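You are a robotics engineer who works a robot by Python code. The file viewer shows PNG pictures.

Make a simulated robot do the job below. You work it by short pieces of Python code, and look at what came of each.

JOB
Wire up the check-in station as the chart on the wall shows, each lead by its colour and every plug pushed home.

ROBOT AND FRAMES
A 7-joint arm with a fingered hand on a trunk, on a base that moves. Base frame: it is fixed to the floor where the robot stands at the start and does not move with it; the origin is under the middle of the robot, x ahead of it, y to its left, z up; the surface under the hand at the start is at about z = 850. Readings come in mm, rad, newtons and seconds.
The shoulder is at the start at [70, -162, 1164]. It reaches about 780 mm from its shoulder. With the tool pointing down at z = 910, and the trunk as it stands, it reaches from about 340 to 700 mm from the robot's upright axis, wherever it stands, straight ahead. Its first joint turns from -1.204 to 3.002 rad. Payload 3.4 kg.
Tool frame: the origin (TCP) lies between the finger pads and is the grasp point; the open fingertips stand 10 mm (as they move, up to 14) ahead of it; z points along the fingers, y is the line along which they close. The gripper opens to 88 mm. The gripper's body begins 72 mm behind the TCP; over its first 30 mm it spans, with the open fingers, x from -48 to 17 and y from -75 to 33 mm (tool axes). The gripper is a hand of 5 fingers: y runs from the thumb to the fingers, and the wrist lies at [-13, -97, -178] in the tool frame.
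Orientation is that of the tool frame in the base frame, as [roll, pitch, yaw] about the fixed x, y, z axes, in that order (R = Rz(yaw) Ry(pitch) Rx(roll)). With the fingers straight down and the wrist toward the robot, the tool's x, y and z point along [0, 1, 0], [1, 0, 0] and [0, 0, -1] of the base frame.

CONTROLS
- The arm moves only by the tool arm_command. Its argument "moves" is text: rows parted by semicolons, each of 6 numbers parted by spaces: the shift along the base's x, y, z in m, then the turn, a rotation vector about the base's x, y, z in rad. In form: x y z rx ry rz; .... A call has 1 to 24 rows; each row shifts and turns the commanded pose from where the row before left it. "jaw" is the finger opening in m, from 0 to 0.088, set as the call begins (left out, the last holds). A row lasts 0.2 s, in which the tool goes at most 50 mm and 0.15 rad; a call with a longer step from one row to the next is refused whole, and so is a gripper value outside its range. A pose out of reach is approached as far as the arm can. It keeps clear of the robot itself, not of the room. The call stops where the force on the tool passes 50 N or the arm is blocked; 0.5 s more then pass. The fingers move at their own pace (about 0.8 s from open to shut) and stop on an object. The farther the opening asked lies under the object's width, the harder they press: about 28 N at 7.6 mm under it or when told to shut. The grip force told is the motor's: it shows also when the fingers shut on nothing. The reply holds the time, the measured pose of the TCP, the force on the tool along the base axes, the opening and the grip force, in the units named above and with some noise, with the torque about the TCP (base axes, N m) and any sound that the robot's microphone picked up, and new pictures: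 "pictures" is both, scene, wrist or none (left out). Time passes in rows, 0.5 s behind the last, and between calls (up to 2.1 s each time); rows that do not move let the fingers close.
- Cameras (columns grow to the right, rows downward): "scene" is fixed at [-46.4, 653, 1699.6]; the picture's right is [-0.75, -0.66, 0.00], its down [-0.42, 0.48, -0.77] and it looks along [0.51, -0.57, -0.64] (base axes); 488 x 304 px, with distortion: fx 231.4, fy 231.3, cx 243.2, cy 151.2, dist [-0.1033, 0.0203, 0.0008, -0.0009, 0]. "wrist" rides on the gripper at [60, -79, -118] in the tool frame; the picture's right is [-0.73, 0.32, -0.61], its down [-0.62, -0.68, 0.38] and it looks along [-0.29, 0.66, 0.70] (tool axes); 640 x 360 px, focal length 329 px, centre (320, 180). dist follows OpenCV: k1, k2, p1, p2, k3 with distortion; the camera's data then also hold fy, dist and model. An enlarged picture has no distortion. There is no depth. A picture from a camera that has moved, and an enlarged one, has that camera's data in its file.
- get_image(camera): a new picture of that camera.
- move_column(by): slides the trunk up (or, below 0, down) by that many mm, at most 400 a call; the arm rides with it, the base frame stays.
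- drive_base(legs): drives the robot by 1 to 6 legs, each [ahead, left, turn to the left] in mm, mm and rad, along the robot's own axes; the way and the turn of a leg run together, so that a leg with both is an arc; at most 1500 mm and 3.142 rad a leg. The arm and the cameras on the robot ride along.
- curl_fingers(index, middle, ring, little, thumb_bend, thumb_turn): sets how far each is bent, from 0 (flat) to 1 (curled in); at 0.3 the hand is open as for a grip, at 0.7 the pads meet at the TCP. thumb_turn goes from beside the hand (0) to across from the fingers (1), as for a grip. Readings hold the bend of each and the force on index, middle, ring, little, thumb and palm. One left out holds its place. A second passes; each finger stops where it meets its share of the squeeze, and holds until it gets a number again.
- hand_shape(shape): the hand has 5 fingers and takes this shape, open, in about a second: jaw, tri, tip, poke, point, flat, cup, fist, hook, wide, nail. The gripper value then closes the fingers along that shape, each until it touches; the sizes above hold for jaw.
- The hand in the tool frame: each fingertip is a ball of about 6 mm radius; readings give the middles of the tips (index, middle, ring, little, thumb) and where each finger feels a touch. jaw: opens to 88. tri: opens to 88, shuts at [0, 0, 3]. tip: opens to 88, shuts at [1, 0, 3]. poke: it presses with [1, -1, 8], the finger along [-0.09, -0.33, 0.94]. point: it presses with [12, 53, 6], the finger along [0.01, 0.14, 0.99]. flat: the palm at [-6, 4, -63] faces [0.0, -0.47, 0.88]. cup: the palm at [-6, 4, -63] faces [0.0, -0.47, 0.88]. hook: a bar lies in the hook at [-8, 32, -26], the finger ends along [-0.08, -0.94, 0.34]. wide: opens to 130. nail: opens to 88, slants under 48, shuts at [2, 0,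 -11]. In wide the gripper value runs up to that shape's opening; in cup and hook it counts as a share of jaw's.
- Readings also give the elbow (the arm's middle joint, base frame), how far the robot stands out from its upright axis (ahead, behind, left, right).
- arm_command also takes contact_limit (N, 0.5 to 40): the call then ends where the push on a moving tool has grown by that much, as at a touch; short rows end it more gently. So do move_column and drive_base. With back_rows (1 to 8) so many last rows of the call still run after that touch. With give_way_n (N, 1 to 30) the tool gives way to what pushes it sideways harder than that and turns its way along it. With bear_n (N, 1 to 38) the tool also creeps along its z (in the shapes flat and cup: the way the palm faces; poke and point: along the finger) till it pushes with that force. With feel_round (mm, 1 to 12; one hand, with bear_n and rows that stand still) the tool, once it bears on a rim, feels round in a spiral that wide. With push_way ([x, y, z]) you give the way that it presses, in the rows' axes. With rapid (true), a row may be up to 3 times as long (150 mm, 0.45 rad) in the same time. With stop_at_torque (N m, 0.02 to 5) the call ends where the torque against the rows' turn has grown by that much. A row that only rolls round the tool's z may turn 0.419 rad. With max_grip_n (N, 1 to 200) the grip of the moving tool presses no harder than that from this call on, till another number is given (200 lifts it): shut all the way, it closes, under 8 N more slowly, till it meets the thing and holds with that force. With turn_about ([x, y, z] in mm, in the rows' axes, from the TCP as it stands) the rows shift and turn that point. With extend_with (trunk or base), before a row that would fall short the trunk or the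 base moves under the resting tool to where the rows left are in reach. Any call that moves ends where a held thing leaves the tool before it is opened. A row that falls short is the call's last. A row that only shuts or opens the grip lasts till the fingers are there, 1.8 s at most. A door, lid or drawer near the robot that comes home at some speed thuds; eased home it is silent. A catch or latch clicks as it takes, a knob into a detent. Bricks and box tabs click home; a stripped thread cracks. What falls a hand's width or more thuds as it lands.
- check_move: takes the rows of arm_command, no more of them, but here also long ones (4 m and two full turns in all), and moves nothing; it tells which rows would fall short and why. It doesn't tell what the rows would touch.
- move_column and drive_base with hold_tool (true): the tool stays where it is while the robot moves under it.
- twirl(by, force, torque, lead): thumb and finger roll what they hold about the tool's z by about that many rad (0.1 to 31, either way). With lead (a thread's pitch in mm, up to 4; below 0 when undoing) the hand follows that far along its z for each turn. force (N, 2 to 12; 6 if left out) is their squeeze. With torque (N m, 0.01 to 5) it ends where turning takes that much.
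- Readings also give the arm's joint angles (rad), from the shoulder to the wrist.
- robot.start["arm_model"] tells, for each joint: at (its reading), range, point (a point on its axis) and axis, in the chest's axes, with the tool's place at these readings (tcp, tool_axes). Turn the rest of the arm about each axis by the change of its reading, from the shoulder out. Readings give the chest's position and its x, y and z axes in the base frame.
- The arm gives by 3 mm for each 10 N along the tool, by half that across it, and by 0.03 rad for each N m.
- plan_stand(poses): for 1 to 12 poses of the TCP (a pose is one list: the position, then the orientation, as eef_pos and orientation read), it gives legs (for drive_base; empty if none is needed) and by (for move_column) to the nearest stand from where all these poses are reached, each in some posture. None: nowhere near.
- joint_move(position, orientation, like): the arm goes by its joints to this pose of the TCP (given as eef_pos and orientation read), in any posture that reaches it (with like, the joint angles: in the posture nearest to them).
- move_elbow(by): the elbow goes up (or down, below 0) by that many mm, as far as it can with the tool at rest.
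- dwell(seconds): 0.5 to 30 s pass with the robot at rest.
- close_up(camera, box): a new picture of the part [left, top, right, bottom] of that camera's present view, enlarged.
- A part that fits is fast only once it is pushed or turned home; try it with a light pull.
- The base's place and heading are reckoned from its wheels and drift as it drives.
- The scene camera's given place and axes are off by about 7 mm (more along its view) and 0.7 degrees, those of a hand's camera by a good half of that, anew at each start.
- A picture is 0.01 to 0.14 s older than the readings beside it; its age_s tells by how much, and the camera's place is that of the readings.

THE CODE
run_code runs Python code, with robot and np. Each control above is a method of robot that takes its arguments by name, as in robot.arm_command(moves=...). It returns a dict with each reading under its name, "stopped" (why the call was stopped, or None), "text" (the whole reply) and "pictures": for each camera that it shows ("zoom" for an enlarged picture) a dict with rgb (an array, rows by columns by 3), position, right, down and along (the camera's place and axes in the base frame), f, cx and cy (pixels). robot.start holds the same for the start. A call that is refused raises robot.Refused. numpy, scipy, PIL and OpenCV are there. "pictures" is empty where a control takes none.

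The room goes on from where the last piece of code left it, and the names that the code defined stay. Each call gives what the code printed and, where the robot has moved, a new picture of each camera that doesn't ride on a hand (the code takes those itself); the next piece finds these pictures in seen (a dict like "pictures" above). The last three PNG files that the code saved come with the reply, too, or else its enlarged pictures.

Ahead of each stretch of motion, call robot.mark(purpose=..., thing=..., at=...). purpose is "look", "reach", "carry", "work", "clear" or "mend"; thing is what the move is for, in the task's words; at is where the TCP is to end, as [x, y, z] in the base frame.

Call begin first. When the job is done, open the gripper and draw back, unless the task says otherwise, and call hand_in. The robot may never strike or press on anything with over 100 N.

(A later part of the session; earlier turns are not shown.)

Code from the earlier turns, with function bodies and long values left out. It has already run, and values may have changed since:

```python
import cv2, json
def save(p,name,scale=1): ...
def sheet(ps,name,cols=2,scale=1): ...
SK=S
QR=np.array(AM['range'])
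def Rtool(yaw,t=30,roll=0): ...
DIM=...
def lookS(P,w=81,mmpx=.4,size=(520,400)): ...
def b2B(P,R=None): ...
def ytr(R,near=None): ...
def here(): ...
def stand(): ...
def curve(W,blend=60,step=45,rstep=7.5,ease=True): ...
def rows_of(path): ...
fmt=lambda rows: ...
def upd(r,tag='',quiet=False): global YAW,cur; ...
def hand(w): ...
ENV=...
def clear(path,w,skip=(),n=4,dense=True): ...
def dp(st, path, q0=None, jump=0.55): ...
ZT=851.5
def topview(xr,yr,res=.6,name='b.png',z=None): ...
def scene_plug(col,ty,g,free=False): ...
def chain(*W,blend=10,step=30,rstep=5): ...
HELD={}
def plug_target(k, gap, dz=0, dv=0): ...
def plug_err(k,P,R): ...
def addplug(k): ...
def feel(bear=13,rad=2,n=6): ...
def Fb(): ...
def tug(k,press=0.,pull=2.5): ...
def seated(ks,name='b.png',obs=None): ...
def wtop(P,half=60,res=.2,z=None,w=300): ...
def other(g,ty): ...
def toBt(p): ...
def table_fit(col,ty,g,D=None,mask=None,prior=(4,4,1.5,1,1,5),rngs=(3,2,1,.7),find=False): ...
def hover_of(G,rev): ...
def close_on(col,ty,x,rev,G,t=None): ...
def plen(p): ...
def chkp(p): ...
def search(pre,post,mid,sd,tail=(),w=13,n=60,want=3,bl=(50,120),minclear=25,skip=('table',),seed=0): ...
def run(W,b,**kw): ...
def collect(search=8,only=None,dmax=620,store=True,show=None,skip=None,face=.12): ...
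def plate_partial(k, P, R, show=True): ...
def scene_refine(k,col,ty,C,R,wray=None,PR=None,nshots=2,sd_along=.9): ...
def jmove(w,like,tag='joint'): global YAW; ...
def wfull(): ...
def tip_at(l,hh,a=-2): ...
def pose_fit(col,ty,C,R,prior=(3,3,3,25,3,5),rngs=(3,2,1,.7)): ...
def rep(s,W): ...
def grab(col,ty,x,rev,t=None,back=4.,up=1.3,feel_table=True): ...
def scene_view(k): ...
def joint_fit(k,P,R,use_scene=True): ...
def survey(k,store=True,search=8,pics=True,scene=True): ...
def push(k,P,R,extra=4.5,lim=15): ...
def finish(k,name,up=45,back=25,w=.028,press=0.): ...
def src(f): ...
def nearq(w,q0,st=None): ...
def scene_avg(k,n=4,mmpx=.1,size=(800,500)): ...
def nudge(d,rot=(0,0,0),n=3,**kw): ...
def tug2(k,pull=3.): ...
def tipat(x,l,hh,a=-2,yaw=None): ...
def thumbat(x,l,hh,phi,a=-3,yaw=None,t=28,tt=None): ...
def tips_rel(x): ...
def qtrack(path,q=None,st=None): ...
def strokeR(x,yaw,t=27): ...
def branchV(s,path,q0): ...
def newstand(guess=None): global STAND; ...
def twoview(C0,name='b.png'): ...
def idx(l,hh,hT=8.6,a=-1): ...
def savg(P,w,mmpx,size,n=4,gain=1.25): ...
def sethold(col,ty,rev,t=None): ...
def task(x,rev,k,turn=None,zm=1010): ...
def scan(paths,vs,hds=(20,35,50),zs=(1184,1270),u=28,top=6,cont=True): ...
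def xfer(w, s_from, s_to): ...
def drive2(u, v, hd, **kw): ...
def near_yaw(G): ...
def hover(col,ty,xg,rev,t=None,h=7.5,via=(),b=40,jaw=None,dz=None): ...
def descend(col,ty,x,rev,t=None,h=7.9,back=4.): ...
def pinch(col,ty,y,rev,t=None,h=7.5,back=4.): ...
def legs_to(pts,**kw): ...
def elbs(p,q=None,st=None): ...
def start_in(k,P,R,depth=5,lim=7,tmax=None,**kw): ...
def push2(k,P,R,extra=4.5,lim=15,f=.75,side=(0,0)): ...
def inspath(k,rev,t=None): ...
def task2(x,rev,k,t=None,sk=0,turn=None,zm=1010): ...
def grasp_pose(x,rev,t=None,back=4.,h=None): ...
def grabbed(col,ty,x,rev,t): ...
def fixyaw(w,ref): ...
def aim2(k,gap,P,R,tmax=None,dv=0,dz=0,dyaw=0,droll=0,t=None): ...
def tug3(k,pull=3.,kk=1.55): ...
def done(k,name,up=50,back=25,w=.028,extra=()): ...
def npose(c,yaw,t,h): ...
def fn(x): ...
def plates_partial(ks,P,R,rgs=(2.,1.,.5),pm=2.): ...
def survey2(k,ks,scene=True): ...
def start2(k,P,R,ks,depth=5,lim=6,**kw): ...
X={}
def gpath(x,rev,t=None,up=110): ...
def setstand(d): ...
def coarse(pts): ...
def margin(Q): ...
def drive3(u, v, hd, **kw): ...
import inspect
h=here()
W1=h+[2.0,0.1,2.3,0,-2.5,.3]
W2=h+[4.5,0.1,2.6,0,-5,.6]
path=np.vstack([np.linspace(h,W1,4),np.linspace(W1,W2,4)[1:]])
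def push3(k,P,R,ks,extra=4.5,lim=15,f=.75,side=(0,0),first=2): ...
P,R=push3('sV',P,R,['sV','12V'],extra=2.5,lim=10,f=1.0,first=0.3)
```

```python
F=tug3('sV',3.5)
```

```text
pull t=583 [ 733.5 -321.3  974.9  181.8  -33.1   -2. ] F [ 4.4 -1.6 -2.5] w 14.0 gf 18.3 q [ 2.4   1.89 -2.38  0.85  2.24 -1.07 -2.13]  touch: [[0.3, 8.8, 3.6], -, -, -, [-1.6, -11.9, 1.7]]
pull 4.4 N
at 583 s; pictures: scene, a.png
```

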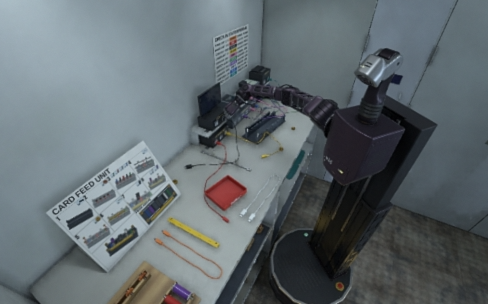

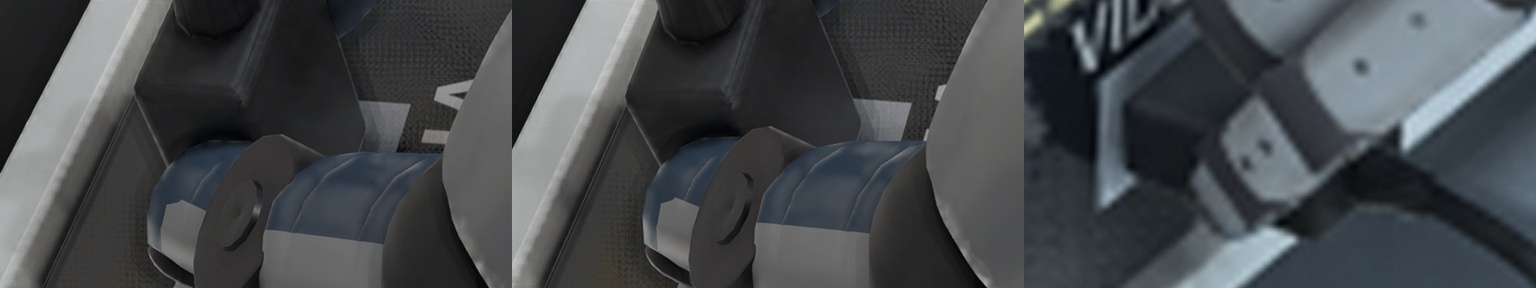

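```python
topview((290,800),(-620,460),res=.8,name='b.png')
print(X)
```

```text
{'r1': array([366.89, 265.6 , 182.36]), 'r2': array([425.68, 191.75, 167.83]), 'k1': array([781.51,  35.45, -53.48]), 'k2': array([748.57,   5.68, -23.33]), 'y1': array([ 453.68, -249.66,   52.51]), 'o1': array([603.07, 406.21,  -1.63]), 'o2': array([601.88, 364.07,  -1.71]), 'w1': array([377.74, 123.74,  85.15]), 'w2': array([335.9 , 127.53,  85.13])}
at 583 s; pictures: b.png
```

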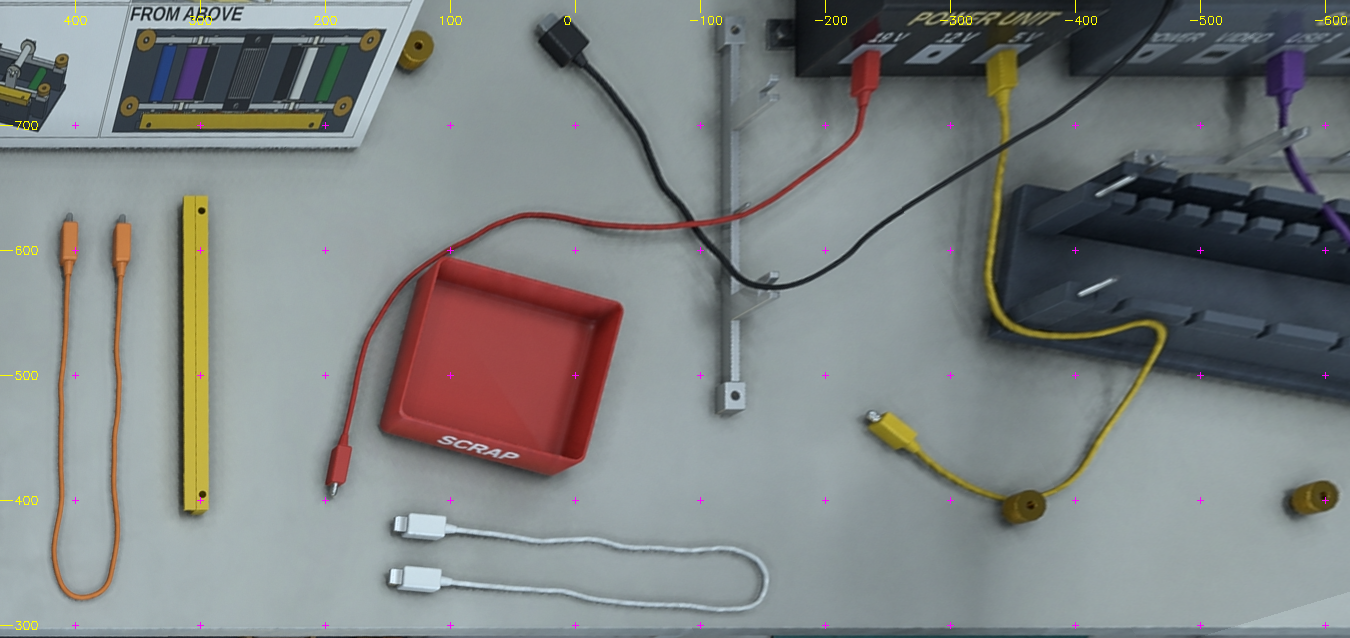

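```python
x,ims,e,n=scene_plug('red','P',X['r2']); print(x,e,n); X['r2']=np.array(x[:3])
x,ims2,e,n=scene_plug('black','V',[768,12,38]); print(x,e,n)
sheet(list(ims)+list(ims2) if isinstance(ims,(list,tuple)) else [ims,ims2],'b.png',2)
T=task2(X['r2'],False,'cP',zm=1030); print(T)
o=scan([T],range(-40,200,40),hds=(20,30,40,50,60),zs=(1184,1250),u=22,top=6)
```

```text
[426.54 191.34 168.61] 0.05330383748614453 46
[764.3   12.29  41.86] 0.061543412354934726 66
[[ 457.22  185.16  897.15  168.61   30.      0.  ]
 [ 431.73  190.3   861.15  168.61   30.      0.  ]
 [ 431.73  190.3   971.15  168.61   30.      0.  ]
 [ 557.57 -118.3  1030.     84.3    30.      0.  ]
 [ 648.4  -426.89  958.23    0.     30.      0.  ]
 [ 683.4  -426.89  913.23    0.     30.     -0.  ]
 [ 705.4  -426.89  879.23    0.     30.     -0.  ]
 [ 722.9  -426.89  879.23    0.     30.     -0.  ]]
(0, 20, 1250) [(0.33, [1.4, 0.5, -2.0, 1.3, 2.5, -0.6, -0.6])]
(40, 20, 1184) [(0.33, [1.6, 0.6, -2.1, 1.6, 2.5, -0.6, -0.6])]
(0, 30, 1250) [(0.32, [1.4, 0.7, -2.0, 1.5, 2.5, -0.5, -0.6])]
(40, 30, 1184) [(0.32, [1.6, 0.9, -2.2, 1.7, 2.5, -0.5, -0.6])]
(-40, 20, 1250) [(0.29, [1.4, 0.3, -2.0, 1.2, 2.5, -0.6, -0.6])]
(0, 40, 1250) [(0.29, [1.4, 0.9, -2.1, 1.6, 2.5, -0.4, -0.7])]
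at 583 s; pictures: b.png
```

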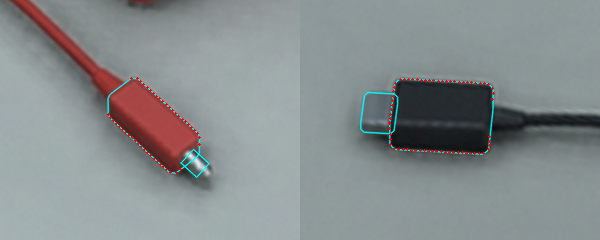

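```python
X['k2']=np.array([764.3,12.3,41.9])
Tk=task2(X['k2'],True,'cV',zm=1030); Ty=task2(X['y1'],True,'nP',zm=1030)
print(Tk[:3]); print(Ty[:3])
for v in (-200,-160,-112,-70,-30,0,40):
    print(v,[(hd,[(lambda a:None if a is None else a[0])(rep((18,v,hd,1248),W)) for W in (T,Tk,Ty)]) for hd in (20,35,50)])
```

```text
[[760.21   8.63 903.03 221.9  -35.     0.  ]
 [760.21   8.63 861.03 221.9  -35.     0.  ]
 [760.21   8.63 971.03 221.9  -35.     0.  ]]
[[ 450.34 -254.02  903.03  232.51  -35.      0.  ]
 [ 450.34 -254.02  861.03  232.51  -35.      0.  ]
 [ 450.34 -254.02  971.03  232.51  -35.      0.  ]]
-200 [(20, [None, None, 0.39]), (35, [-0.03, None, 0.44]), (50, [0.07, None, 0.29])]
-160 [(20, [0.05, None, None]), (35, [-0.01, None, None]), (50, [0.08, None, None])]
-112 [(20, [0.14, None, None]), (35, [0.16, None, None]), (50, [0.08, None, None])]
-70 [(20, [0.22, None, None]), (35, [0.25, None, None]), (50, [0.12, None, None])]
-30 [(20, [0.26, None, None]), (35, [0.28, None, None]), (50, [0.17, None, None])]
0 [(20, [0.33, None, None]), (35, [0.31, None, None]), (50, [0.23, None, None])]
40 [(20, [None, None, None]), (35, [None, None, None]), (50, [None, None, None])]
at 583 s; pictures: none, as the robot has not moved
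```

```python
Gk=gpath(X['k2'],True); Ik=inspath('cV',True)
for v in (-400,-330,-260,-200,-120,-50,0,60,120):
    print(v,[(hd,[(lambda a:None if a is None else a[0])(rep((18,v,hd,1248),W)) for W in (Gk,Ik)]) for hd in (20,35,50,65)])
s=(18,-45,33,1248); print(rep(s,T),rep(s,Gk))
print(clear(chain(*T),17,n=5))
```

```text
-400 [(20, [None, 0.85]), (35, [None, 1.02]), (50, [None, 0.85]), (65, [None, 0.64])]
-330 [(20, [None, 0.72]), (35, [None, 0.85]), (50, [None, 0.77]), (65, [None, 0.36])]
-260 [(20, [None, 0.33]), (35, [None, 0.58]), (50, [None, 0.47]), (65, [None, None])]
-200 [(20, [None, None]), (35, [None, None]), (50, [None, None]), (65, [None, None])]
-120 [(20, [None, None]), (35, [None, None]), (50, [None, None]), (65, [None, None])]
-50 [(20, [None, None]), (35, [None, None]), (50, [None, None]), (65, [None, None])]
0 [(20, [None, None]), (35, [None, None]), (50, [None, None]), (65, [None, None])]
60 [(20, [None, None]), (35, [None, None]), (50, [None, None]), (65, [None, None])]
120 [(20, [None, None]), (35, [None, None]), (50, [None, None]), (65, [None, None])]
(0.18, [1.4, 0.6, -2.1, 1.4, 2.6, -0.5, -0.7]) None
[(-2.2, 'thumb', 'tray'), (4.1, 'ttip', 'tray'), (8.3, 'itip', 'comp'), (8.3, 'ttip', 'comp'), (9.7, 'index', 'comp')]
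at 583 s; pictures: none, as the robot has not moved
```

```python
for i,w in enumerate(T): print(i,clear([w],29 if i<2 else 14,n=2))
Gn=gpath(X['k2'],False); In=inspath('cV',False)
print('k2 normal',clear(Gn,33,n=3),'rev',clear(Gk,33,n=3)); print('cV normal',clear(In,18,n=4)); print('cV rev',clear(Ik,18,n=4))
for v in (-200,-120,-50,30,120,200,300):
    print(v,[(hd,[(lambda a:None if a is None else a[0])(rep((18,v,hd,1248),W)) for W in (Gk,Gn,In)]) for hd in (0,20,35,50,65)])
```

```text
0 [(5.5, 'ttip', 'tray'), (9.4, 'thumb', 'tray')]
1 [(-2.9, 'thumb', 'tray'), (12.9, 'curl', 'tray')]
2 [(82.0, 'ttip', 'tray'), (85.3, 'thumb', 'tray')]
3 [(125.7, 'ttip', 'r1f1'), (126.2, 'itip', 'r1f1')]
4 [(43.0, 'ttip', 'pinE'), (45.5, 'thumb', 'pinE')]
5 [(20.0, 'curl', 'frame'), (27.9, 'curl', 'pinE')]
6 [(9.3, 'curl', 'frame'), (15.3, 'palm', 'frame')]
7 [(8.3, 'itip', 'comp'), (8.3, 'ttip', 'comp')]
k2 normal [(15.6, 'curl', 'table'), (44.0, 'palm', 'table'), (52.4, 'curl', 'r1f2')] rev [(0.2, 'cam', 'shelf'), (15.4, 'cam', 'pu'), (18.4, 'cam', 'r1f2')]
cV normal [(-2.5, 'curl', 'fork1'), (8.3, 'itip', 'comp'), (8.3, 'ttip', 'comp'), (9.7, 'index', 'comp')]
cV rev [(3.2, 'curl', 'comp'), (8.3, 'itip', 'comp'), (8.3, 'ttip', 'comp'), (8.4, 'curl', 'shelf')]
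-200 [(0, [None, None, None]), (20, [None, None, 0.37]), (35, [None, None, 0.57]), (50, [None, 0.38, 0.72]), (65, [None, 0.52, 0.61])]
-120 [(0, [None, None, None]), (20, [None, None, 0.51]), (35, [None, 0.38, 0.73]), (50, [None, 0.38, 0.67]), (65, [None, 0.58, 0.5])]
-50 [(0, [None, None, None]), (20, [None, 0.45, 0.29]), (35, [None, 0.38, 0.55]), (50, [None, 0.44, 0.43]), (65, [None, 0.65, None])]
30 [(0, [None, None, None]), (20, [None, 0.48, None]), (35, [None, 0.43, None]), (50, [None, 0.54, None]), (65, [None, 0.61, None])]
120 [(0, [None, None, None]), (20, [None, 0.56, None]), (35, [None, 0.54, None]), (50, [None, 0.61, None]), (65, [None, 0.51, None])]
200 [(0, [None, None, None]), (20, [None, 0.66, None]), (35, [None, 0.66, None]), (50, [None, 0.54, None]), (65, [None, 0.66, None])]
300 [(0, [None, None, None]), (20, [None, 0.7, None]), (35, [None, 0.84, None]), (50, [None, 0.57, None]), (65, [None, 0.57, None])]
at 583 s; pictures: none, as the robot has not moved
```

```python
print({k:(v[0].round(),v[1].round()) for k,v in ENV.items() if k in('tray','fork1','frame','shelf','comp','pinE','rail')})
for t in (30,25,20,15,10):
    G=grasp_pose(X['r2'],False,t,h=7.4)
    print(t,'r2',clear([G],26,n=2),'cP',clear(inspath('cP',False,t),14,n=3))
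    print('   cV',clear(inspath('cV',False,t),18,n=3))
sheet([lookS(np.r_[440,175,ZT+10],70,.2,(700,560)),lookS(np.r_[690,-470,ZT+30],70,.25,(700,560))],'b.png',2)
```

```text
{'comp': (array([ 792., -566.,  888.]), array([ 54., 168.,  36.])), 'shelf': (array([ 810., -591.,  946.]), array([ 66., 445.,   4.])), 'frame': (array([ 559., -501.,  876.]), array([ 60., 163.,  24.])), 'pinE': (array([ 632., -396.,  882.]), array([ 2.,  2., 30.])), 'tray': (array([501.,  76., 868.]), array([75., 70., 16.])), 'rail': (array([ 664., -596.,  856.]), array([  4., 154.,   4.])), 'fork1': (array([ 665., -523.,  874.]), array([ 3., 10., 22.]))}
30 r2 [(-2.9, 'thumb', 'tray'), (12.9, 'curl', 'tray')] cP [(8.3, 'itip', 'comp'), (8.3, 'ttip', 'comp'), (9.3, 'curl', 'frame')]
   cV [(-2.5, 'curl', 'fork1'), (8.3, 'itip', 'comp'), (8.3, 'ttip', 'comp')]
25 r2 [(-0.1, 'thumb', 'tray'), (13.4, 'curl', 'tray')] cP [(7.3, 'cam', 'upper'), (8.3, 'itip', 'comp'), (8.3, 'ttip', 'comp')]
   cV [(-1.9, 'curl', 'fork1'), (7.3, 'cam', 'upper'), (8.3, 'itip', 'comp')]
20 r2 [(2.5, 'thumb', 'tray'), (14.1, 'curl', 'tray')] cP [(-4.9, 'cam', 'upper'), (8.3, 'itip', 'comp'), (8.3, 'ttip', 'comp')]
   cV [(-4.9, 'cam', 'upper'), (0.9, 'curl', 'fork1'), (8.3, 'itip', 'comp')]
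15 r2 [(5.0, 'thumb', 'tray'), (15.2, 'curl', 'tray')] cP [(-17.0, 'cam', 'upper'), (8.3, 'itip', 'comp'), (8.4, 'ttip', 'comp')]
   cV [(-17.0, 'cam', 'upper'), (4.4, 'curl', 'fork1'), (8.3, 'itip', 'comp')]
10 r2 [(7.5, 'thumb', 'tray'), (15.7, 'ttip', 'tray')] cP [(-28.8, 'cam', 'upper'), (7.8, 'index', 'comp'), (8.3, 'itip', 'comp')]
   cV [(-28.8, 'cam', 'upper'), (7.8, 'index', 'comp'), (8.0, 'curl', 'fork1')]
at 583 s; pictures: b.png
```

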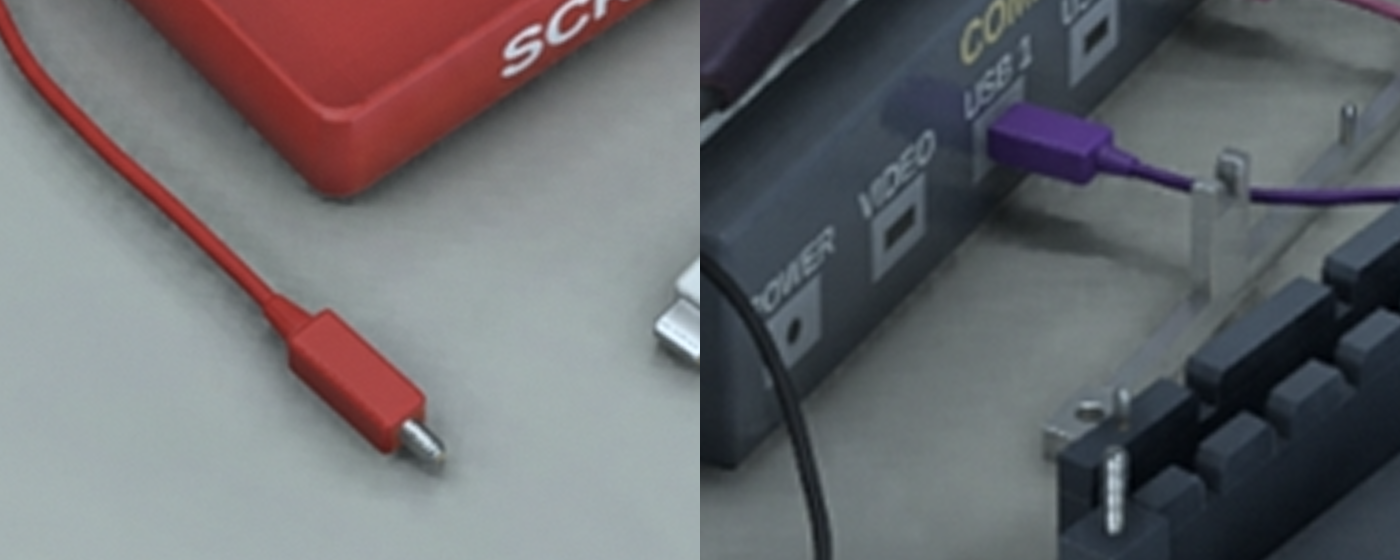

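```python
print(DIM, np.round(hand(18)['curl'],0).tolist())
ENV['plugcP']=(SK['cP']-[20,0,0],np.array([20,9.,6.5]),np.eye(3))
for t in (26,30,35):
    for sk in (0,-6,-10):
        I=inspath('cV',False,t); out=[]
        for g in (20,10,4,-2,-9.5):
            w=I[1].copy(); w[0]+=4-g; w[3]+=sk; c=[c for c in clear([w],18,n=12) if c[1] not in('itip','ttip') and not(c[1]=='index' and c[2]=='comp')]; out.append(c[0])
        print(t,sk,[(c[0],c[1][:4],c[2]) for c in out])
del ENV['plugcP']
Gr=gpath(X['r2'],True); print('r2 rev',clear(Gr,26,n=3)); Ir=inspath('cP',True); print('cP rev',clear(Ir,14,n=5))
for v in (-200,-120,-50,30,120,200):
    print(v,[(hd,[(lambda a:None if a is None else a[0])(rep((18,v,hd,1248),W)) for W in (Gr,Ir)]) for hd in (0,20,35,50,65)])
```

```text
{'P': [29.65, 11.65, 11.55, 1.5, 9.5, 5.5, 5.5, 2.7], 'V': [29.65, 20.65, 11.55, 1.5, 9, 14, 4.5, 1], 'L': [29.5, 15.7, 12.95, 1.5, 13.0, 11.7, 8, 1.5], 'U': [29.65, 16.65, 10.62, 1.5, 9, 12, 4.5, 1], 'Ls': [29.5, 12.95, 15.7, 1.5, 13, 8, 11.7, 1.5]} [[-10.0, 23.0, -70.0, 10.0], [-10.0, 24.0, -61.0, 10.0], [-10.0, 24.0, -52.0, 9.0], [-9.0, 25.0, -44.0, 9.0], [-9.0, 25.0, -35.0, 8.0], [-9.0, 26.0, -26.0, 8.0], [-9.0, 26.0, -26.0, 8.0], [-9.0, 20.0, -26.0, 8.0], [-9.0, 14.0, -26.0, 8.0], [-9.0, 9.0, -25.0, 8.0], [-8.0, 3.0, -25.0, 8.0], [-8.0, 3.0, -25.0, 8.0], [-8.0, -2.0, -31.0, 7.0], [-8.0, -6.0, -37.0, 6.0], [-24.0, 23.0, -70.0, 10.0], [-24.0, 24.0, -62.0, 10.0], [-24.0, 24.0, -55.0, 9.0], [-23.0, 25.0, -47.0, 9.0], [-23.0, 25.0, -40.0, 8.0], [-23.0, 26.0, -32.0, 8.0], [-23.0, 26.0, -32.0, 8.0], [-23.0, 20.0, -32.0, 8.0], [-22.0, 14.0, -32.0, 8.0], [-22.0, 9.0, -31.0, 8.0], [-22.0, 3.0, -31.0, 8.0], [-22.0, 3.0, -31.0, 8.0], [-22.0, -2.0, -37.0, 7.0], [-21.0, -6.0, -43.0, 6.0], [-38.0, 23.0, -70.0, 10.0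], [-38.0, 24.0, -64.0, 10.0], [-38.0, 24.0, -57.0, 9.0], [-37.0, 25.0, -51.0, 9.0], [-37.0, 25.0, -44.0, 8.0], [-37.0, 26.0, -38.0, 8.0], [-37.0, 26.0, -38.0, 8.0], [-36.0, 20.0, -38.0, 8.0], [-36.0, 14.0, -38.0, 8.0], [-35.0, 9.0, -37.0, 8.0], [-34.0, 3.0, -37.0, 8.0], [-34.0, 3.0, -37.0, 8.0], [-32.0, -2.0, -43.0, 7.0], [-31.0, -6.0, -49.0, 6.0]]
26 0 [(-1.3, 'curl', 'fork1'), (-1.9, 'curl', 'fork1'), (-1.3, 'curl', 'fork1'), (-2.2, 'curl', 'fork1'), (-2.1, 'curl', 'fork1')]
26 -6 [(0.4, 'curl', 'fork1'), (1.6, 'curl', 'fork1'), (1.7, 'curl', 'fork1'), (3.3, 'curl', 'fork1'), (3.0, 'curl', 'fork1')]
26 -10 [(1.9, 'curl', 'fork1'), (4.2, 'curl', 'fork1'), (4.2, 'curl', 'fork1'), (5.2, 'curl', 'fork1'), (-1.2, 'cam', 'upper')]
30 0 [(-2.1, 'curl', 'fork1'), (-2.5, 'curl', 'fork1'), (-2.3, 'curl', 'fork1'), (-2.3, 'curl', 'fork1'), (-2.4, 'curl', 'fork1')]
30 -6 [(0.0, 'curl', 'fork1'), (1.4, 'curl', 'fork1'), (1.4, 'curl', 'fork1'), (2.7, 'curl', 'fork1'), (3.0, 'curl', 'fork1')]
30 -10 [(-0.0, 'curl', 'frame'), (3.6, 'curl', 'fork1'), (4.2, 'curl', 'fork1'), (4.7, 'curl', 'fork1'), (6.8, 'curl', 'fork1')]
35 0 [(-2.5, 'curl', 'fork1'), (-2.5, 'curl', 'fork1'), (-2.4, 'curl', 'fork1'), (-1.8, 'curl', 'fork1'), (-2.5, 'curl', 'fork1')]
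35 -6 [(-3.7, 'curl', 'frame'), (1.8, 'curl', 'fork1'), (1.6, 'curl', 'fork1'), (2.2, 'curl', 'fork1'), (3.1, 'curl', 'fork1')]
35 -10 [(-4.5, 'curl', 'frame'), (2.6, 'curl', 'frame'), (4.4, 'curl', 'fork1'), (4.6, 'curl', 'fork1'), (6.6, 'curl', 'fork1')]
r2 rev [(-7.9, 'index', 'tray'), (4.4, 'curl', 'tray'), (15.8, 'itip', 'tray')]
cP rev [(3.2, 'curl', 'comp'), (8.2, 'itip', 'comp'), (8.3, 'ttip', 'comp'), (8.4, 'curl', 'shelf'), (10.8, 'index', 'comp')]
-200 [(0, [None, None]), (20, [None, None]), (35, [None, 0.54]), (50, [None, 0.43]), (65, [None, None])]
-120 [(0, [None, None]), (20, [None, None]), (35, [None, None]), (50, [None, None]), (65, [-0.36, None])]
-50 [(0, [None, None]), (20, [None, None]), (35, [None, None]), (50, [-0.24, None]), (65, [-0.11, None])]
30 [(0, [None, None]), (20, [None, None]), (35, [-0.19, None]), (50, [-0.05, None]), (65, [0.06, None])]
120 [(0, [None, None]), (20, [-0.15, None]), (35, [-0.01, None]), (50, [0.11, None]), (65, [0.21, None])]
200 [(0, [-0.24, None]), (20, [-0.09, None]), (35, [0.09, None]), (50, [0.24, None]), (65, [0.29, None])]
at 583 s; pictures: none, as the robot has not moved
```

```python
addplug('sV')
T=task2(X['r2'],False,'cP',t=26,zm=1040); Tk=task2(X['k2'],False,'cV',t=30,sk=-9,zm=1040)
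print(clear(T[-3:],14,n=6)); print(clear(Tk[-3:],18,n=6))
o=scan([T,Tk],(-110,-70,-30,0),hds=(25,32,40,50),zs=(1200,1248),u=18,top=8)
```

```text
[(8.3, 'itip', 'comp'), (8.3, 'ttip', 'comp'), (9.4, 'index', 'comp'), (9.7, 'cam', 'upper'), (10.1, 'thumb', 'comp'), (13.5, 'curl', 'frame')]
[(3.5, 'curl', 'fork1'), (6.0, 'ttip', 'comp'), (6.4, 'cam', 'upper'), (7.9, 'thumb', 'comp'), (10.6, 'itip', 'comp'), (12.1, 'index', 'comp')]
(-30, 40, 1200) [(0.21, [1.7, 0.9, -2.3, 1.7, 2.5, -0.3, -0.5]), (0.19, [0.9, -0.2, 1.1, 1.4, -1.0, -0.9, 0.9])]
(-70, 40, 1200) [(0.18, [1.6, 0.7, -2.2, 1.6, 2.5, -0.3, -0.5]), (0.18, [0.9, -0.2, 1.0, 1.3, -1.1, -0.9, 1.0])]
(-70, 40, 1248) [(0.21, [1.5, 0.7, -2.2, 1.5, 2.6, -0.3, -0.6]), (0.18, [0.7, -0.0, 0.6, 1.2, -0.8, -1.1, 1.4])]
(-70, 50, 1248) [(0.18, [1.5, 1.0, -2.2, 1.6, 2.5, -0.3, -0.6]), (0.17, [0.7, 0.0, 1.0, 1.3, -0.8, -1.0, 1.1])]
(-30, 50, 1200) [(0.19, [1.8, 1.1, -2.4, 1.8, 2.4, -0.3, -0.5]), (0.17, [0.9, -0.0, 1.3, 1.5, -0.9, -0.9, 0.7])]
(-110, 50, 1248) [(0.16, [1.5, 0.9, -2.2, 1.5, 2.6, -0.3, -0.6]), (0.16, [0.7, 0.0, 0.8, 1.2, -0.9, -1.1, 1.3])]
(-110, 40, 1200) [(0.17, [1.6, 0.6, -2.2, 1.5, 2.6, -0.4, -0.5]), (0.14, [0.9, -0.2, 0.9, 1.2, 2.0, 1.0, -1.9])]
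(-70, 50, 1200) [(0.15, [1.8, 1.0, -2.4, 1.7, 2.6, -0.3, -0.6]), (0.14, [0.9, -0.1, 1.2, 1.4, -1.0, -0.9, 0.9])]
at 583 s; pictures: none, as the robot has not moved
```

```python
print([j['range'] for j in robot.start['arm_model']['joints']] if 'joints' in robot.start['arm_model'] else robot.start['arm_model'].keys())
for s in [stand(),(18,-60,40,1248),(18,-30,35,1248)]:
    print(np.round(s))
    for W in (T,Tk):
        a=dp(s,chain(*W)); 
        if a is None: print(None); continue
        q,V=a; idx=np.argsort(-V); seen_=[]
        for i in idx:
            if V[i]<0.02: break
            if all(np.abs(q[i]-o).max()>1.2 for o in seen_): seen_.append(q[i]); print('   ',q[i].round(1),round(V[i],2))
        print('  -')
```

```text
dict_keys(['at', 'range', 'point', 'axis', 'slides', 'tcp', 'tool_axes'])
[  13. -111.   50. 1247.]
    [ 1.5  0.9 -2.2  1.5  2.6 -0.3 -0.6] 0.18
    [ 0.6  0.7 -0.7  1.5  1.4 -1.  -0.1] 0.18
    [ 1.6 -0.2  2.5  1.5 -1.2 -1.3 -1.9] 0.07
  -
    [ 0.9 -0.1  1.3  1.2 -1.2 -0.8  1.1] 0.14
    [ 1.5  0.   2.3  1.2 -2.5 -0.1  1.5] 0.14
    [ 1.1 -0.1  1.5  1.2  1.8  0.6 -2.1] 0.14
    [ 1.5  0.1  2.3  1.2  0.2  0.1 -1.2] 0.14
    [ 1.   1.  -1.3  1.2  0.5 -1.3  2.6] 0.12
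    [ 0.5  0.5  0.1  1.2 -0.3 -1.4  1.8] 0.06
    [ 1.6  0.1  2.5  1.2 -1.   0.1 -0.2] 0.06
    [ 0.5  0.5  0.1  1.2  2.8  1.4 -1.3] 0.03
  -
[  18  -60   40 1248]
    [ 1.5  0.7 -2.2  1.5  2.6 -0.3 -0.6] 0.21
    [ 0.6  0.7 -0.8  1.5  1.4 -1.  -0.1] 0.21
  -
    [ 0.9 -0.2  1.2  1.2 -1.1 -0.7  1. ] 0.17
    [ 1.5 -0.1  2.3  1.2 -2.6 -0.   1.5] 0.17
    [ 1.   0.9 -1.3  1.2  0.4 -1.3  2.5] 0.13
    [ 1.2 -0.2  1.7  1.2  1.8  0.5 -2.3] 0.13
    [ 1.5 -0.1  2.3  1.2  0.6  0.  -1.6] 0.13
    [ 1.6 -0.   2.5  1.2 -1.1  0.1 -0.1] 0.1
  -
[  18  -30   35 1248]
    [ 1.5  0.7 -2.2  1.5  2.6 -0.3 -0.7] 0.25
    [ 0.7  0.7 -0.8  1.5  1.4 -1.1 -0.2] 0.25
  -
None
at 583 s; pictures: none, as the robot has not moved
```

```python
h=here(); G=near_yaw(grasp_pose(X['r2'],False,26,h=7.4)); Hv=hover_of(G,False)
W=[h+[-1,0,14,0,0,0],h+[-35,0,55,0,0,0],np.r_[600,-80,1060,175,0,0],np.r_[475,180,960,G[3],24,0],Hv]
p=curve([h]+W,50,45,7.8); Q,E=elbs(np.vstack([p,G])); print(len(p)); print(Q[::3].round(1)); print(Q[-1].round(2),margin(Q)); print(E[:,2].min(), clear(p[2:],24,n=3))
print(chkp(np.vstack([p,G]))[:300])
c=chain(*T[1:]); Q2,E2=elbs(c,Q[-1]); print(Q2[::6].round(1),margin(Q2)); print(QR.T)
```

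```text
19
[[ 2.5  1.8 -2.5  0.7  2.3 -1.1 -2.2]
 [ 2.   2.  -1.9  1.3  2.1 -1.1 -1.7]
 [ 1.8  1.8 -1.8  1.6  1.9 -1.  -1.1]
 [ 1.8  1.6 -1.8  1.7  2.  -1.  -0.6]
 [ 1.7  1.3 -1.9  1.7  2.  -0.7 -0.3]
 [ 1.5  1.  -1.9  1.6  2.1 -0.5 -0.2]
 [ 1.3  0.9 -1.9  1.5  2.2 -0.4 -0.3]]
[ 1.25  0.85 -1.92  1.48  2.13 -0.3  -0.26] [0.43 0.59 0.03 0.68 0.56 0.31 0.8 ]
1167.5082882533723 [(6.5, 'ttip', 'tray'), (10.0, 'thumb', 'tray'), (35.2, 'curl', 'tray')]
every row is in reach
[[ 1.2  0.8 -1.9  1.5  2.1 -0.3 -0.3]
 [ 2.   1.  -2.5  1.9  1.6 -0.2  0.6]
 [ 2.   1.6 -2.4  2.2  0.9 -0.6  1.3]
 [ 2.1  2.  -2.2  2.3  0.8 -1.   1.4]
 [ 2.1  2.2 -2.1  2.3  0.7 -1.2  1.7]
 [ 2.1  2.3 -2.1  2.1  0.5 -1.4  1.9]
 [ 2.1  2.2 -2.2  1.7  0.5 -1.4  2.3]] [0.   0.27 0.   0.18 0.73 0.   0.59]
[[-1.15 -0.4  -2.57  0.03 -2.86 -1.41 -3.  ]
 [ 2.97  2.57  2.57  2.51  2.86  1.41  3.  ]]
at 583 s; pictures: scene
```

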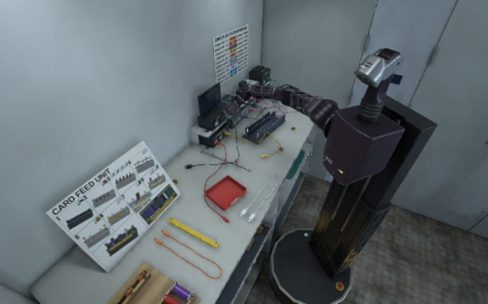

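```python
full=np.vstack([h]+W+[G]+list(T[2:])); print(chkp(full)[:400])
a=dp(stand(),chain(*T[-4:])); q,V=a; idx=np.argsort(-V); seen_=[]
for i in idx:
    if V[i]<0.02: break
    if all(np.abs(q[i]-o).max()>.7 for o in seen_): seen_.append(q[i]); print('   ',q[i].round(1),round(V[i],2))
```

```text
every row is in reach
    [ 1.2  0.5  1.9  1.6 -1.  -0.7  0.3] 0.67
    [-0.1  1.9 -1.1  1.6 -2.2  0.7 -0. ] 0.56
    [ 1.7  0.7  2.1  1.6 -0.8 -0.3 -0.4] 0.45
    [ 0.8  1.9 -1.6  1.6 -2.3  1.  -0.3] 0.42
    [ 0.9  0.4  1.7  1.6  2.3  1.  -2.6] 0.39
    [-0.8  2.1 -0.9  1.6 -2.2  0.4  0.5] 0.38
    [ 1.2  1.9 -1.9  1.6  0.8 -1.1  2.7] 0.21
    [ 1.6  2.  -2.   1.6 -2.4  1.2 -0.5] 0.19
    [ 2.   0.8  2.2  1.6  0.2 -0.2 -1.6] 0.15
    [ 2.3  1.   2.2  1.6  0.9 -0.3 -2.6] 0.15
    [ 2.2  0.9  2.2  1.6 -2.4  0.3  0.8] 0.15
    [ 0.5  1.9 -1.4  1.6  0.9 -0.9  2.9] 0.06
    [ 1.9  2.1 -2.2  1.6  0.6 -1.4  2.4] 0.06
at 583 s; pictures: scene
```

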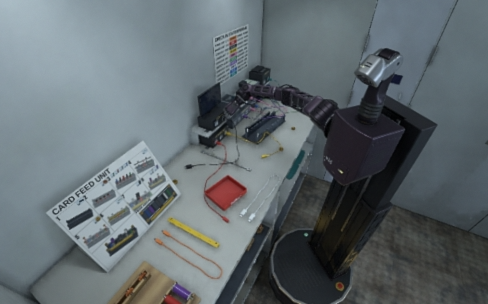

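```python
done('sV','black plug',up=55,back=35,w=.032)
sv=cv2.imread('b.png'); cv2.imwrite('a.png',sv)
x=hover('red','P',X['r2'],False,t=26,h=7.4,via=[np.r_[600,-80,1060,175,0,0],np.r_[475,180,960,168.6,24,0]],b=50,jaw=.023)
print(x)
```

```text
release t=586 [ 694.5 -320.4 1030.3  182.1  -33.3   -2. ] F [-0.6 -0.2 -0.7] w 32.7 gf 0.1 q [ 2.09  2.03 -1.92  1.2   2.06 -1.11 -1.89]  
plates ['sP']
hand by picture - by reading [ 0.22 -1.79 -0.19] [-0.07  0.09  0.07] rms 0.4
sV body front - plate [ 0.16 -1.03  1.27] rpy [-5.23 -4.85 -5.26] err 0.076 n 174
every row is in reach [(5.5, 'ttip', 'tray'), (9.6, 'thumb', 'tray')] [(-0.7, 'thumb', 'tray'), (13.3, 'curl', 'tray')]
hover t=590 [457.6 184.  897.9 168.7  26.    0.1] F [0.  0.5 1. ] w 24.4 gf 0.1 q [ 1.33  0.91 -1.9   1.51  2.13 -0.4  -0.24]  
plug [427.31 193.04 168.23] z 0.0 tilt [0.03 0.52] err 0.012 n 188
moved by [ 0.77  1.69 -0.38]
[427.31 193.04 168.23]
at 590 s; pictures: scene, a.png, b.png
```

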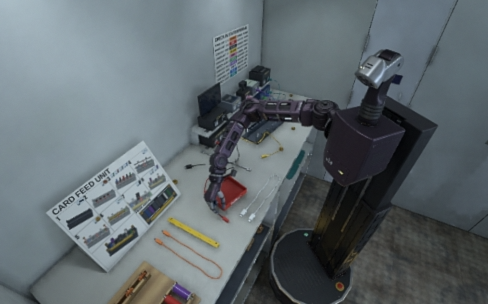

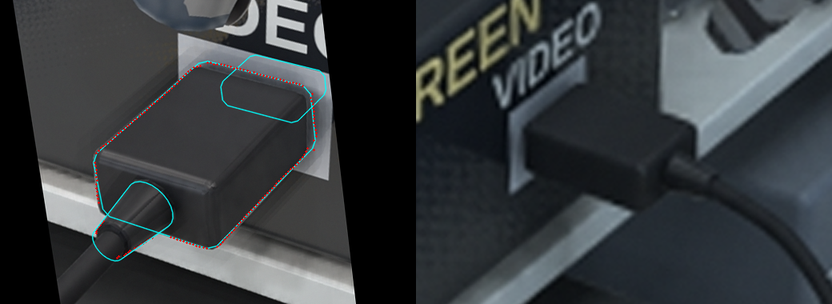

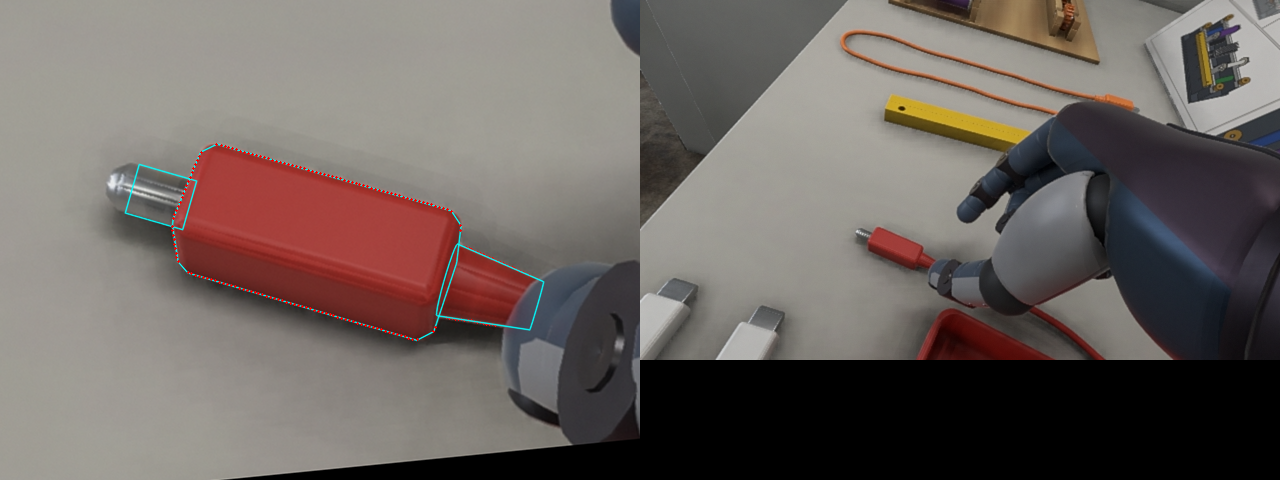

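```python
f=wfull()
def ray_z(f,px,py,z):
    d=np.array(f['along'])+np.array(f['right'])*(px-f['cx'])/f['f']+np.array(f['down'])*(py-f['cy'])/f['f']; p=np.array(f['position']); return p+d*(z-p[2])/d[2]
print(f.keys())
for px in [(318,308),(350,321),(400,344),(428,357),(297,318),(280,355)]: print(px,ray_z(f,*px,ZT+32).round(1))
c,e,Rt=ENV['tray']; print([ (c+Rt@(e*[a,1,1])).round(1) for a in (-1,1)])
G=near_yaw(grasp_pose(x,False,26,h=7.9)); print(clear([G],24.4,n=2),clear([G+[0,2,0,0,0,0]],24.4,n=2))
save(f,'a.png',2)
```

```text
dict_keys(['position', 'right', 'down', 'along', 'f', 'cx', 'cy', 'age_s', 'rgb', 'T'])
(318, 308) [423.9 245.1 883.5]
(350, 321) [439.2 245.8 883.5]
(400, 344) [463.2 245.8 883.5]
(428, 357) [476.4 245.7 883.5]
(297, 318) [416.9 237.3 883.5]
(280, 355) [416.1 221.5 883.5]
[array([446.5, 163. , 884. ]), array([591.4, 124.2, 884. ])]
[(-0.5, 'thumb', 'tray'), (15.0, 'curl', 'tray')] [(-0.0, 'thumb', 'tray'), (16.8, 'curl', 'tray')]
at 590 s; pictures: a.png
```

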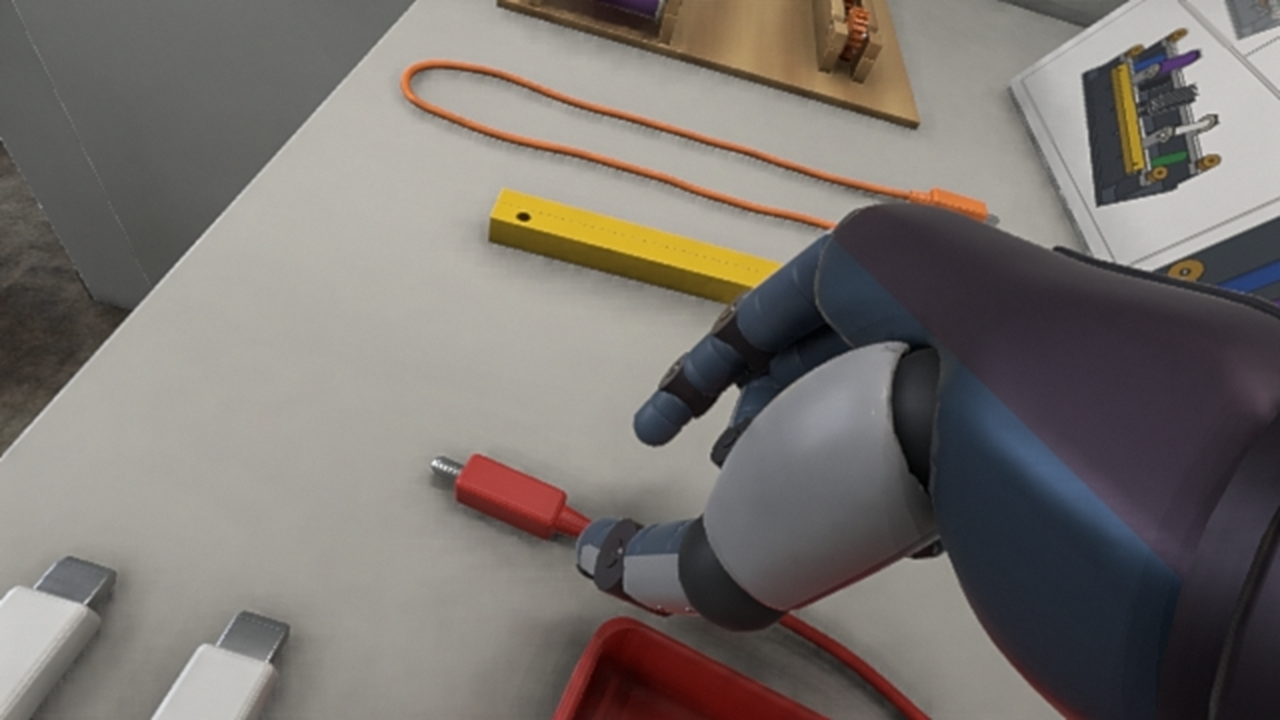

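```python
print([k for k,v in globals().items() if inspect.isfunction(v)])
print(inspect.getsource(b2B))
pts=np.array([b2B(ray_z(f,*px,ZT+32),np.eye(3))[0] for px in [(318,308),(350,321),(400,344),(428,357),(305,311),(297,318),(280,355)]]); print(pts.round(1))
S_=hand(24.4)['thumb']; Xt=G[:3]+S_[:,:3]@Rtool(*G[3:]).T; print(np.c_[Xt,S_[:,3]].round(1))
```

```text
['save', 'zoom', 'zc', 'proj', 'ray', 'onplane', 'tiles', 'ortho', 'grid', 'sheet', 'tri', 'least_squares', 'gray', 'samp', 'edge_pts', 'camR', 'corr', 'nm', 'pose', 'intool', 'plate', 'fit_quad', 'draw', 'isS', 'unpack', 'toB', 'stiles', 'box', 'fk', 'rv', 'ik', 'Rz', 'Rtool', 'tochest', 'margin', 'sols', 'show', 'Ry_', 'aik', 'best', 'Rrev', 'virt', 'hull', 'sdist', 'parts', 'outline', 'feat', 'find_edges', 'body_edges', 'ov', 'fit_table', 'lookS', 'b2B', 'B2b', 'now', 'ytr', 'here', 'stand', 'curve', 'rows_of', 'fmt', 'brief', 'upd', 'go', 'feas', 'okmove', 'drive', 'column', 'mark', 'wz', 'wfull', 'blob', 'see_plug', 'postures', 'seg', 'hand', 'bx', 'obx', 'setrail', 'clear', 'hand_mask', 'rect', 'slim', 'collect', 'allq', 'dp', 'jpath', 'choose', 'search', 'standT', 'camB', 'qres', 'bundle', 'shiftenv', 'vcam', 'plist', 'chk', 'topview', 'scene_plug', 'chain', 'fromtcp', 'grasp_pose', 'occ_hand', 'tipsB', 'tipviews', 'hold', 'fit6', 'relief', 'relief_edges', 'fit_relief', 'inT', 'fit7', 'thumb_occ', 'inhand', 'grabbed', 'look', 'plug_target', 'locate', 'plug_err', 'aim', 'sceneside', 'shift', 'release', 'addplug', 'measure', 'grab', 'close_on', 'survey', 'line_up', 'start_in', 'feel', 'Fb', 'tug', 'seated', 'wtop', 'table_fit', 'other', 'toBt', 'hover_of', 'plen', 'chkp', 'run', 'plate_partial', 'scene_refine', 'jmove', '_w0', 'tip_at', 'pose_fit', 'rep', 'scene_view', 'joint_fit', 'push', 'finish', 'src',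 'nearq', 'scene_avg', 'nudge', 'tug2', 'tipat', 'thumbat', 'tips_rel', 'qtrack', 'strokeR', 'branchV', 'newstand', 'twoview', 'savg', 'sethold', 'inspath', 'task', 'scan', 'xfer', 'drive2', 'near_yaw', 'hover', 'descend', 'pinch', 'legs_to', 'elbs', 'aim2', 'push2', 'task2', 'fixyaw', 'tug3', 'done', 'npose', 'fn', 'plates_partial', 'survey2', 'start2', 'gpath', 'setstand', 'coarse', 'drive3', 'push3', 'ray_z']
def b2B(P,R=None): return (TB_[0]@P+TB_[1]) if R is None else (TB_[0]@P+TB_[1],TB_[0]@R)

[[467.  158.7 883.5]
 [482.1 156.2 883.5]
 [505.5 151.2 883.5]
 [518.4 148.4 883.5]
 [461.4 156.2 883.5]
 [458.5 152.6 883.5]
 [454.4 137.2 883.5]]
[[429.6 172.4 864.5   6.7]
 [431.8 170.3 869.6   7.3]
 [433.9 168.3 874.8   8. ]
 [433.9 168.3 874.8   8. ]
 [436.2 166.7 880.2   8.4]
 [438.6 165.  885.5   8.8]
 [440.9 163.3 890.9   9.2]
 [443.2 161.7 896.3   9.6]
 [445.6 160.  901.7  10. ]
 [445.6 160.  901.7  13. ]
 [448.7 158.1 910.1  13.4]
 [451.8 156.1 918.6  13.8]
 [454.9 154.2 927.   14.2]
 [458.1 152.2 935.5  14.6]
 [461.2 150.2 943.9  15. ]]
at 590 s; pictures: none, as the robot has not moved
```

```python
y,G=descend('red','P',x,False,t=26)
```

```text
down t=591 [433.7 192.9 861.2 168.3  26.1   0.2] F [-0.3 -0.1 -0.7] w 24.4 gf 0.1 q [ 1.26  0.84 -1.94  1.49  2.08 -0.29 -0.19]  
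plug [428.46 192.06 168.25] z -0.4 tilt [0.1  0.49] err 0.013 n 118
index [ -3.6 -19.7   6.7] thumb [-4.9 17.   8.1]
at 591 s; pictures: scene, b.png
```

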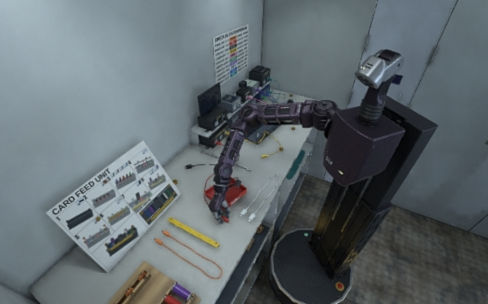

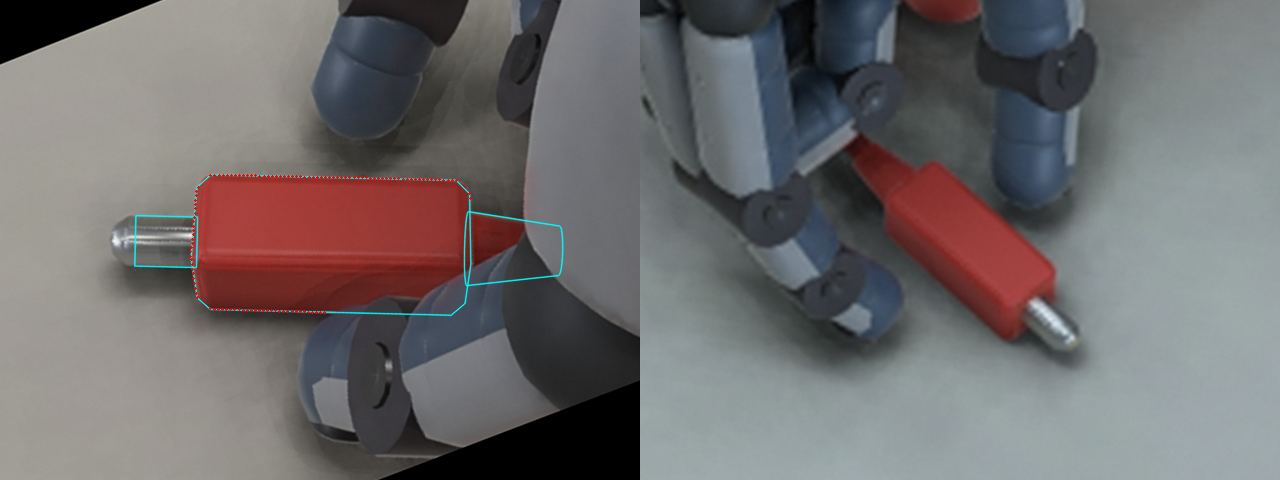

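```python
pinch('red','P',y,False,t=26,h=7.2)
```

```text
grip t=593 [433.7 191.4 861.  168.3  26.1   0.2] F [ 0.1 -0.7  0.6] w 8.8 gf 18.2 q [ 1.26  0.84 -1.94  1.5   2.08 -0.29 -0.19]  mean force: [0.15, 0.05, 0.01] | touch: [[1.2, 3.8, 3.2], -, -, -, [-0.7, -6.8, 2.1]]
in hand: ball [-3.3   0.2   1.13] rpy [-1.45 -0.32  7.52] scale 0.4 sd [0.07 0.34 0.59 1.35 0.79 0.47] err 0.018 n 120
in hand: ball [-3.33 -0.04  0.71] rpy [-1.59 -0.47  7.59] scale 0.2 sd [0.08 0.34 0.61 1.34 0.77 0.47] err 0.014 n 120
[1.9, 7.3, 3.1] [-0.7, -10.8, 3.0]
at 593 s; pictures: scene, b.png
```

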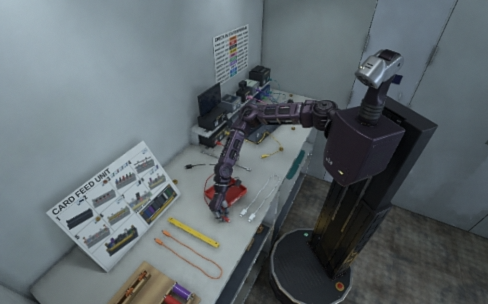

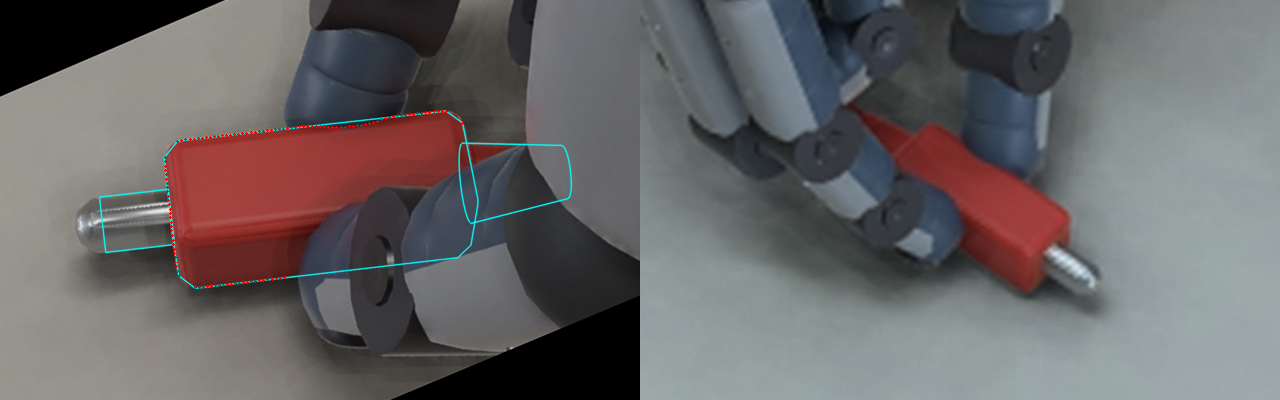

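```python
h=here(); Hk=plug_target('cP',26,34); print(Hk)
for name,y1 in (('CW',(Hk[3]+180)%360-180),('CCW',(Hk[3]+180)%360+180)):
    f_=lambda s:h[3]+(y1-h[3])*s
    E=Hk.copy(); E[3]=y1; I2=plug_target('cP',-10); I2[3]=y1
    W=[h+[4,4,45,0,0,0],np.r_[475,150,1000,f_(.15),26,0],np.r_[560,-60,1050,f_(.5),26,0],np.r_[590,-290,1040,f_(.85),26,0],E+[-35,0,55,0,0,0],E]
    p=curve([h]+W,60,45,7.8); Q,El=elbs(np.vstack([p,I2])); print(name,len(p),chkp(np.vstack([p,I2]))[:200],margin(Q),Q[-1].round(1),rep(stand(),[h]+W+[I2]),clear(p[3:],10,n=3))
```

```text
[ 683.35 -428.09  913.24   -7.6    25.43    1.55]
CW 28 every row is in reach [0.   0.   0.   0.15 0.   0.65 0.93] [-1.2  2.1 -0.8  1.2  2.9 -0.2  1.9] (0.12, [1.4, 0.8, -2.2, 1.5, 2.6, -0.2, -0.6]) [(23.0, 'curl', 'frame'), (26.1, 'curl', 'pinE'), (39.6, 'thumb', 'pinE')]
CCW 29 would fall short: row 8, 9, 10, 11, 12, 13, 14, 15, 16, 17, 18, 19, 20, 21, 22, 23, 24 (row 8: joint 3, 5, 6 at its end (1 is at the shoulder); short by 33.0 mm and 0.157 rad; another posture of the a [0.   0.22 0.   0.78 0.   0.   0.  ] [-1.2  1.9 -0.4  1.2  1.2 -0.5 -3. ] (-0.27, [-1.4, 2.8, 0.1, 1.5, 1.5, 0.6, 1.0]) [(23.0, 'curl', 'frame'), (26.1, 'curl', 'pinE'), (39.6, 'thumb', 'pinE')]
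at 593 s; pictures: scene
```

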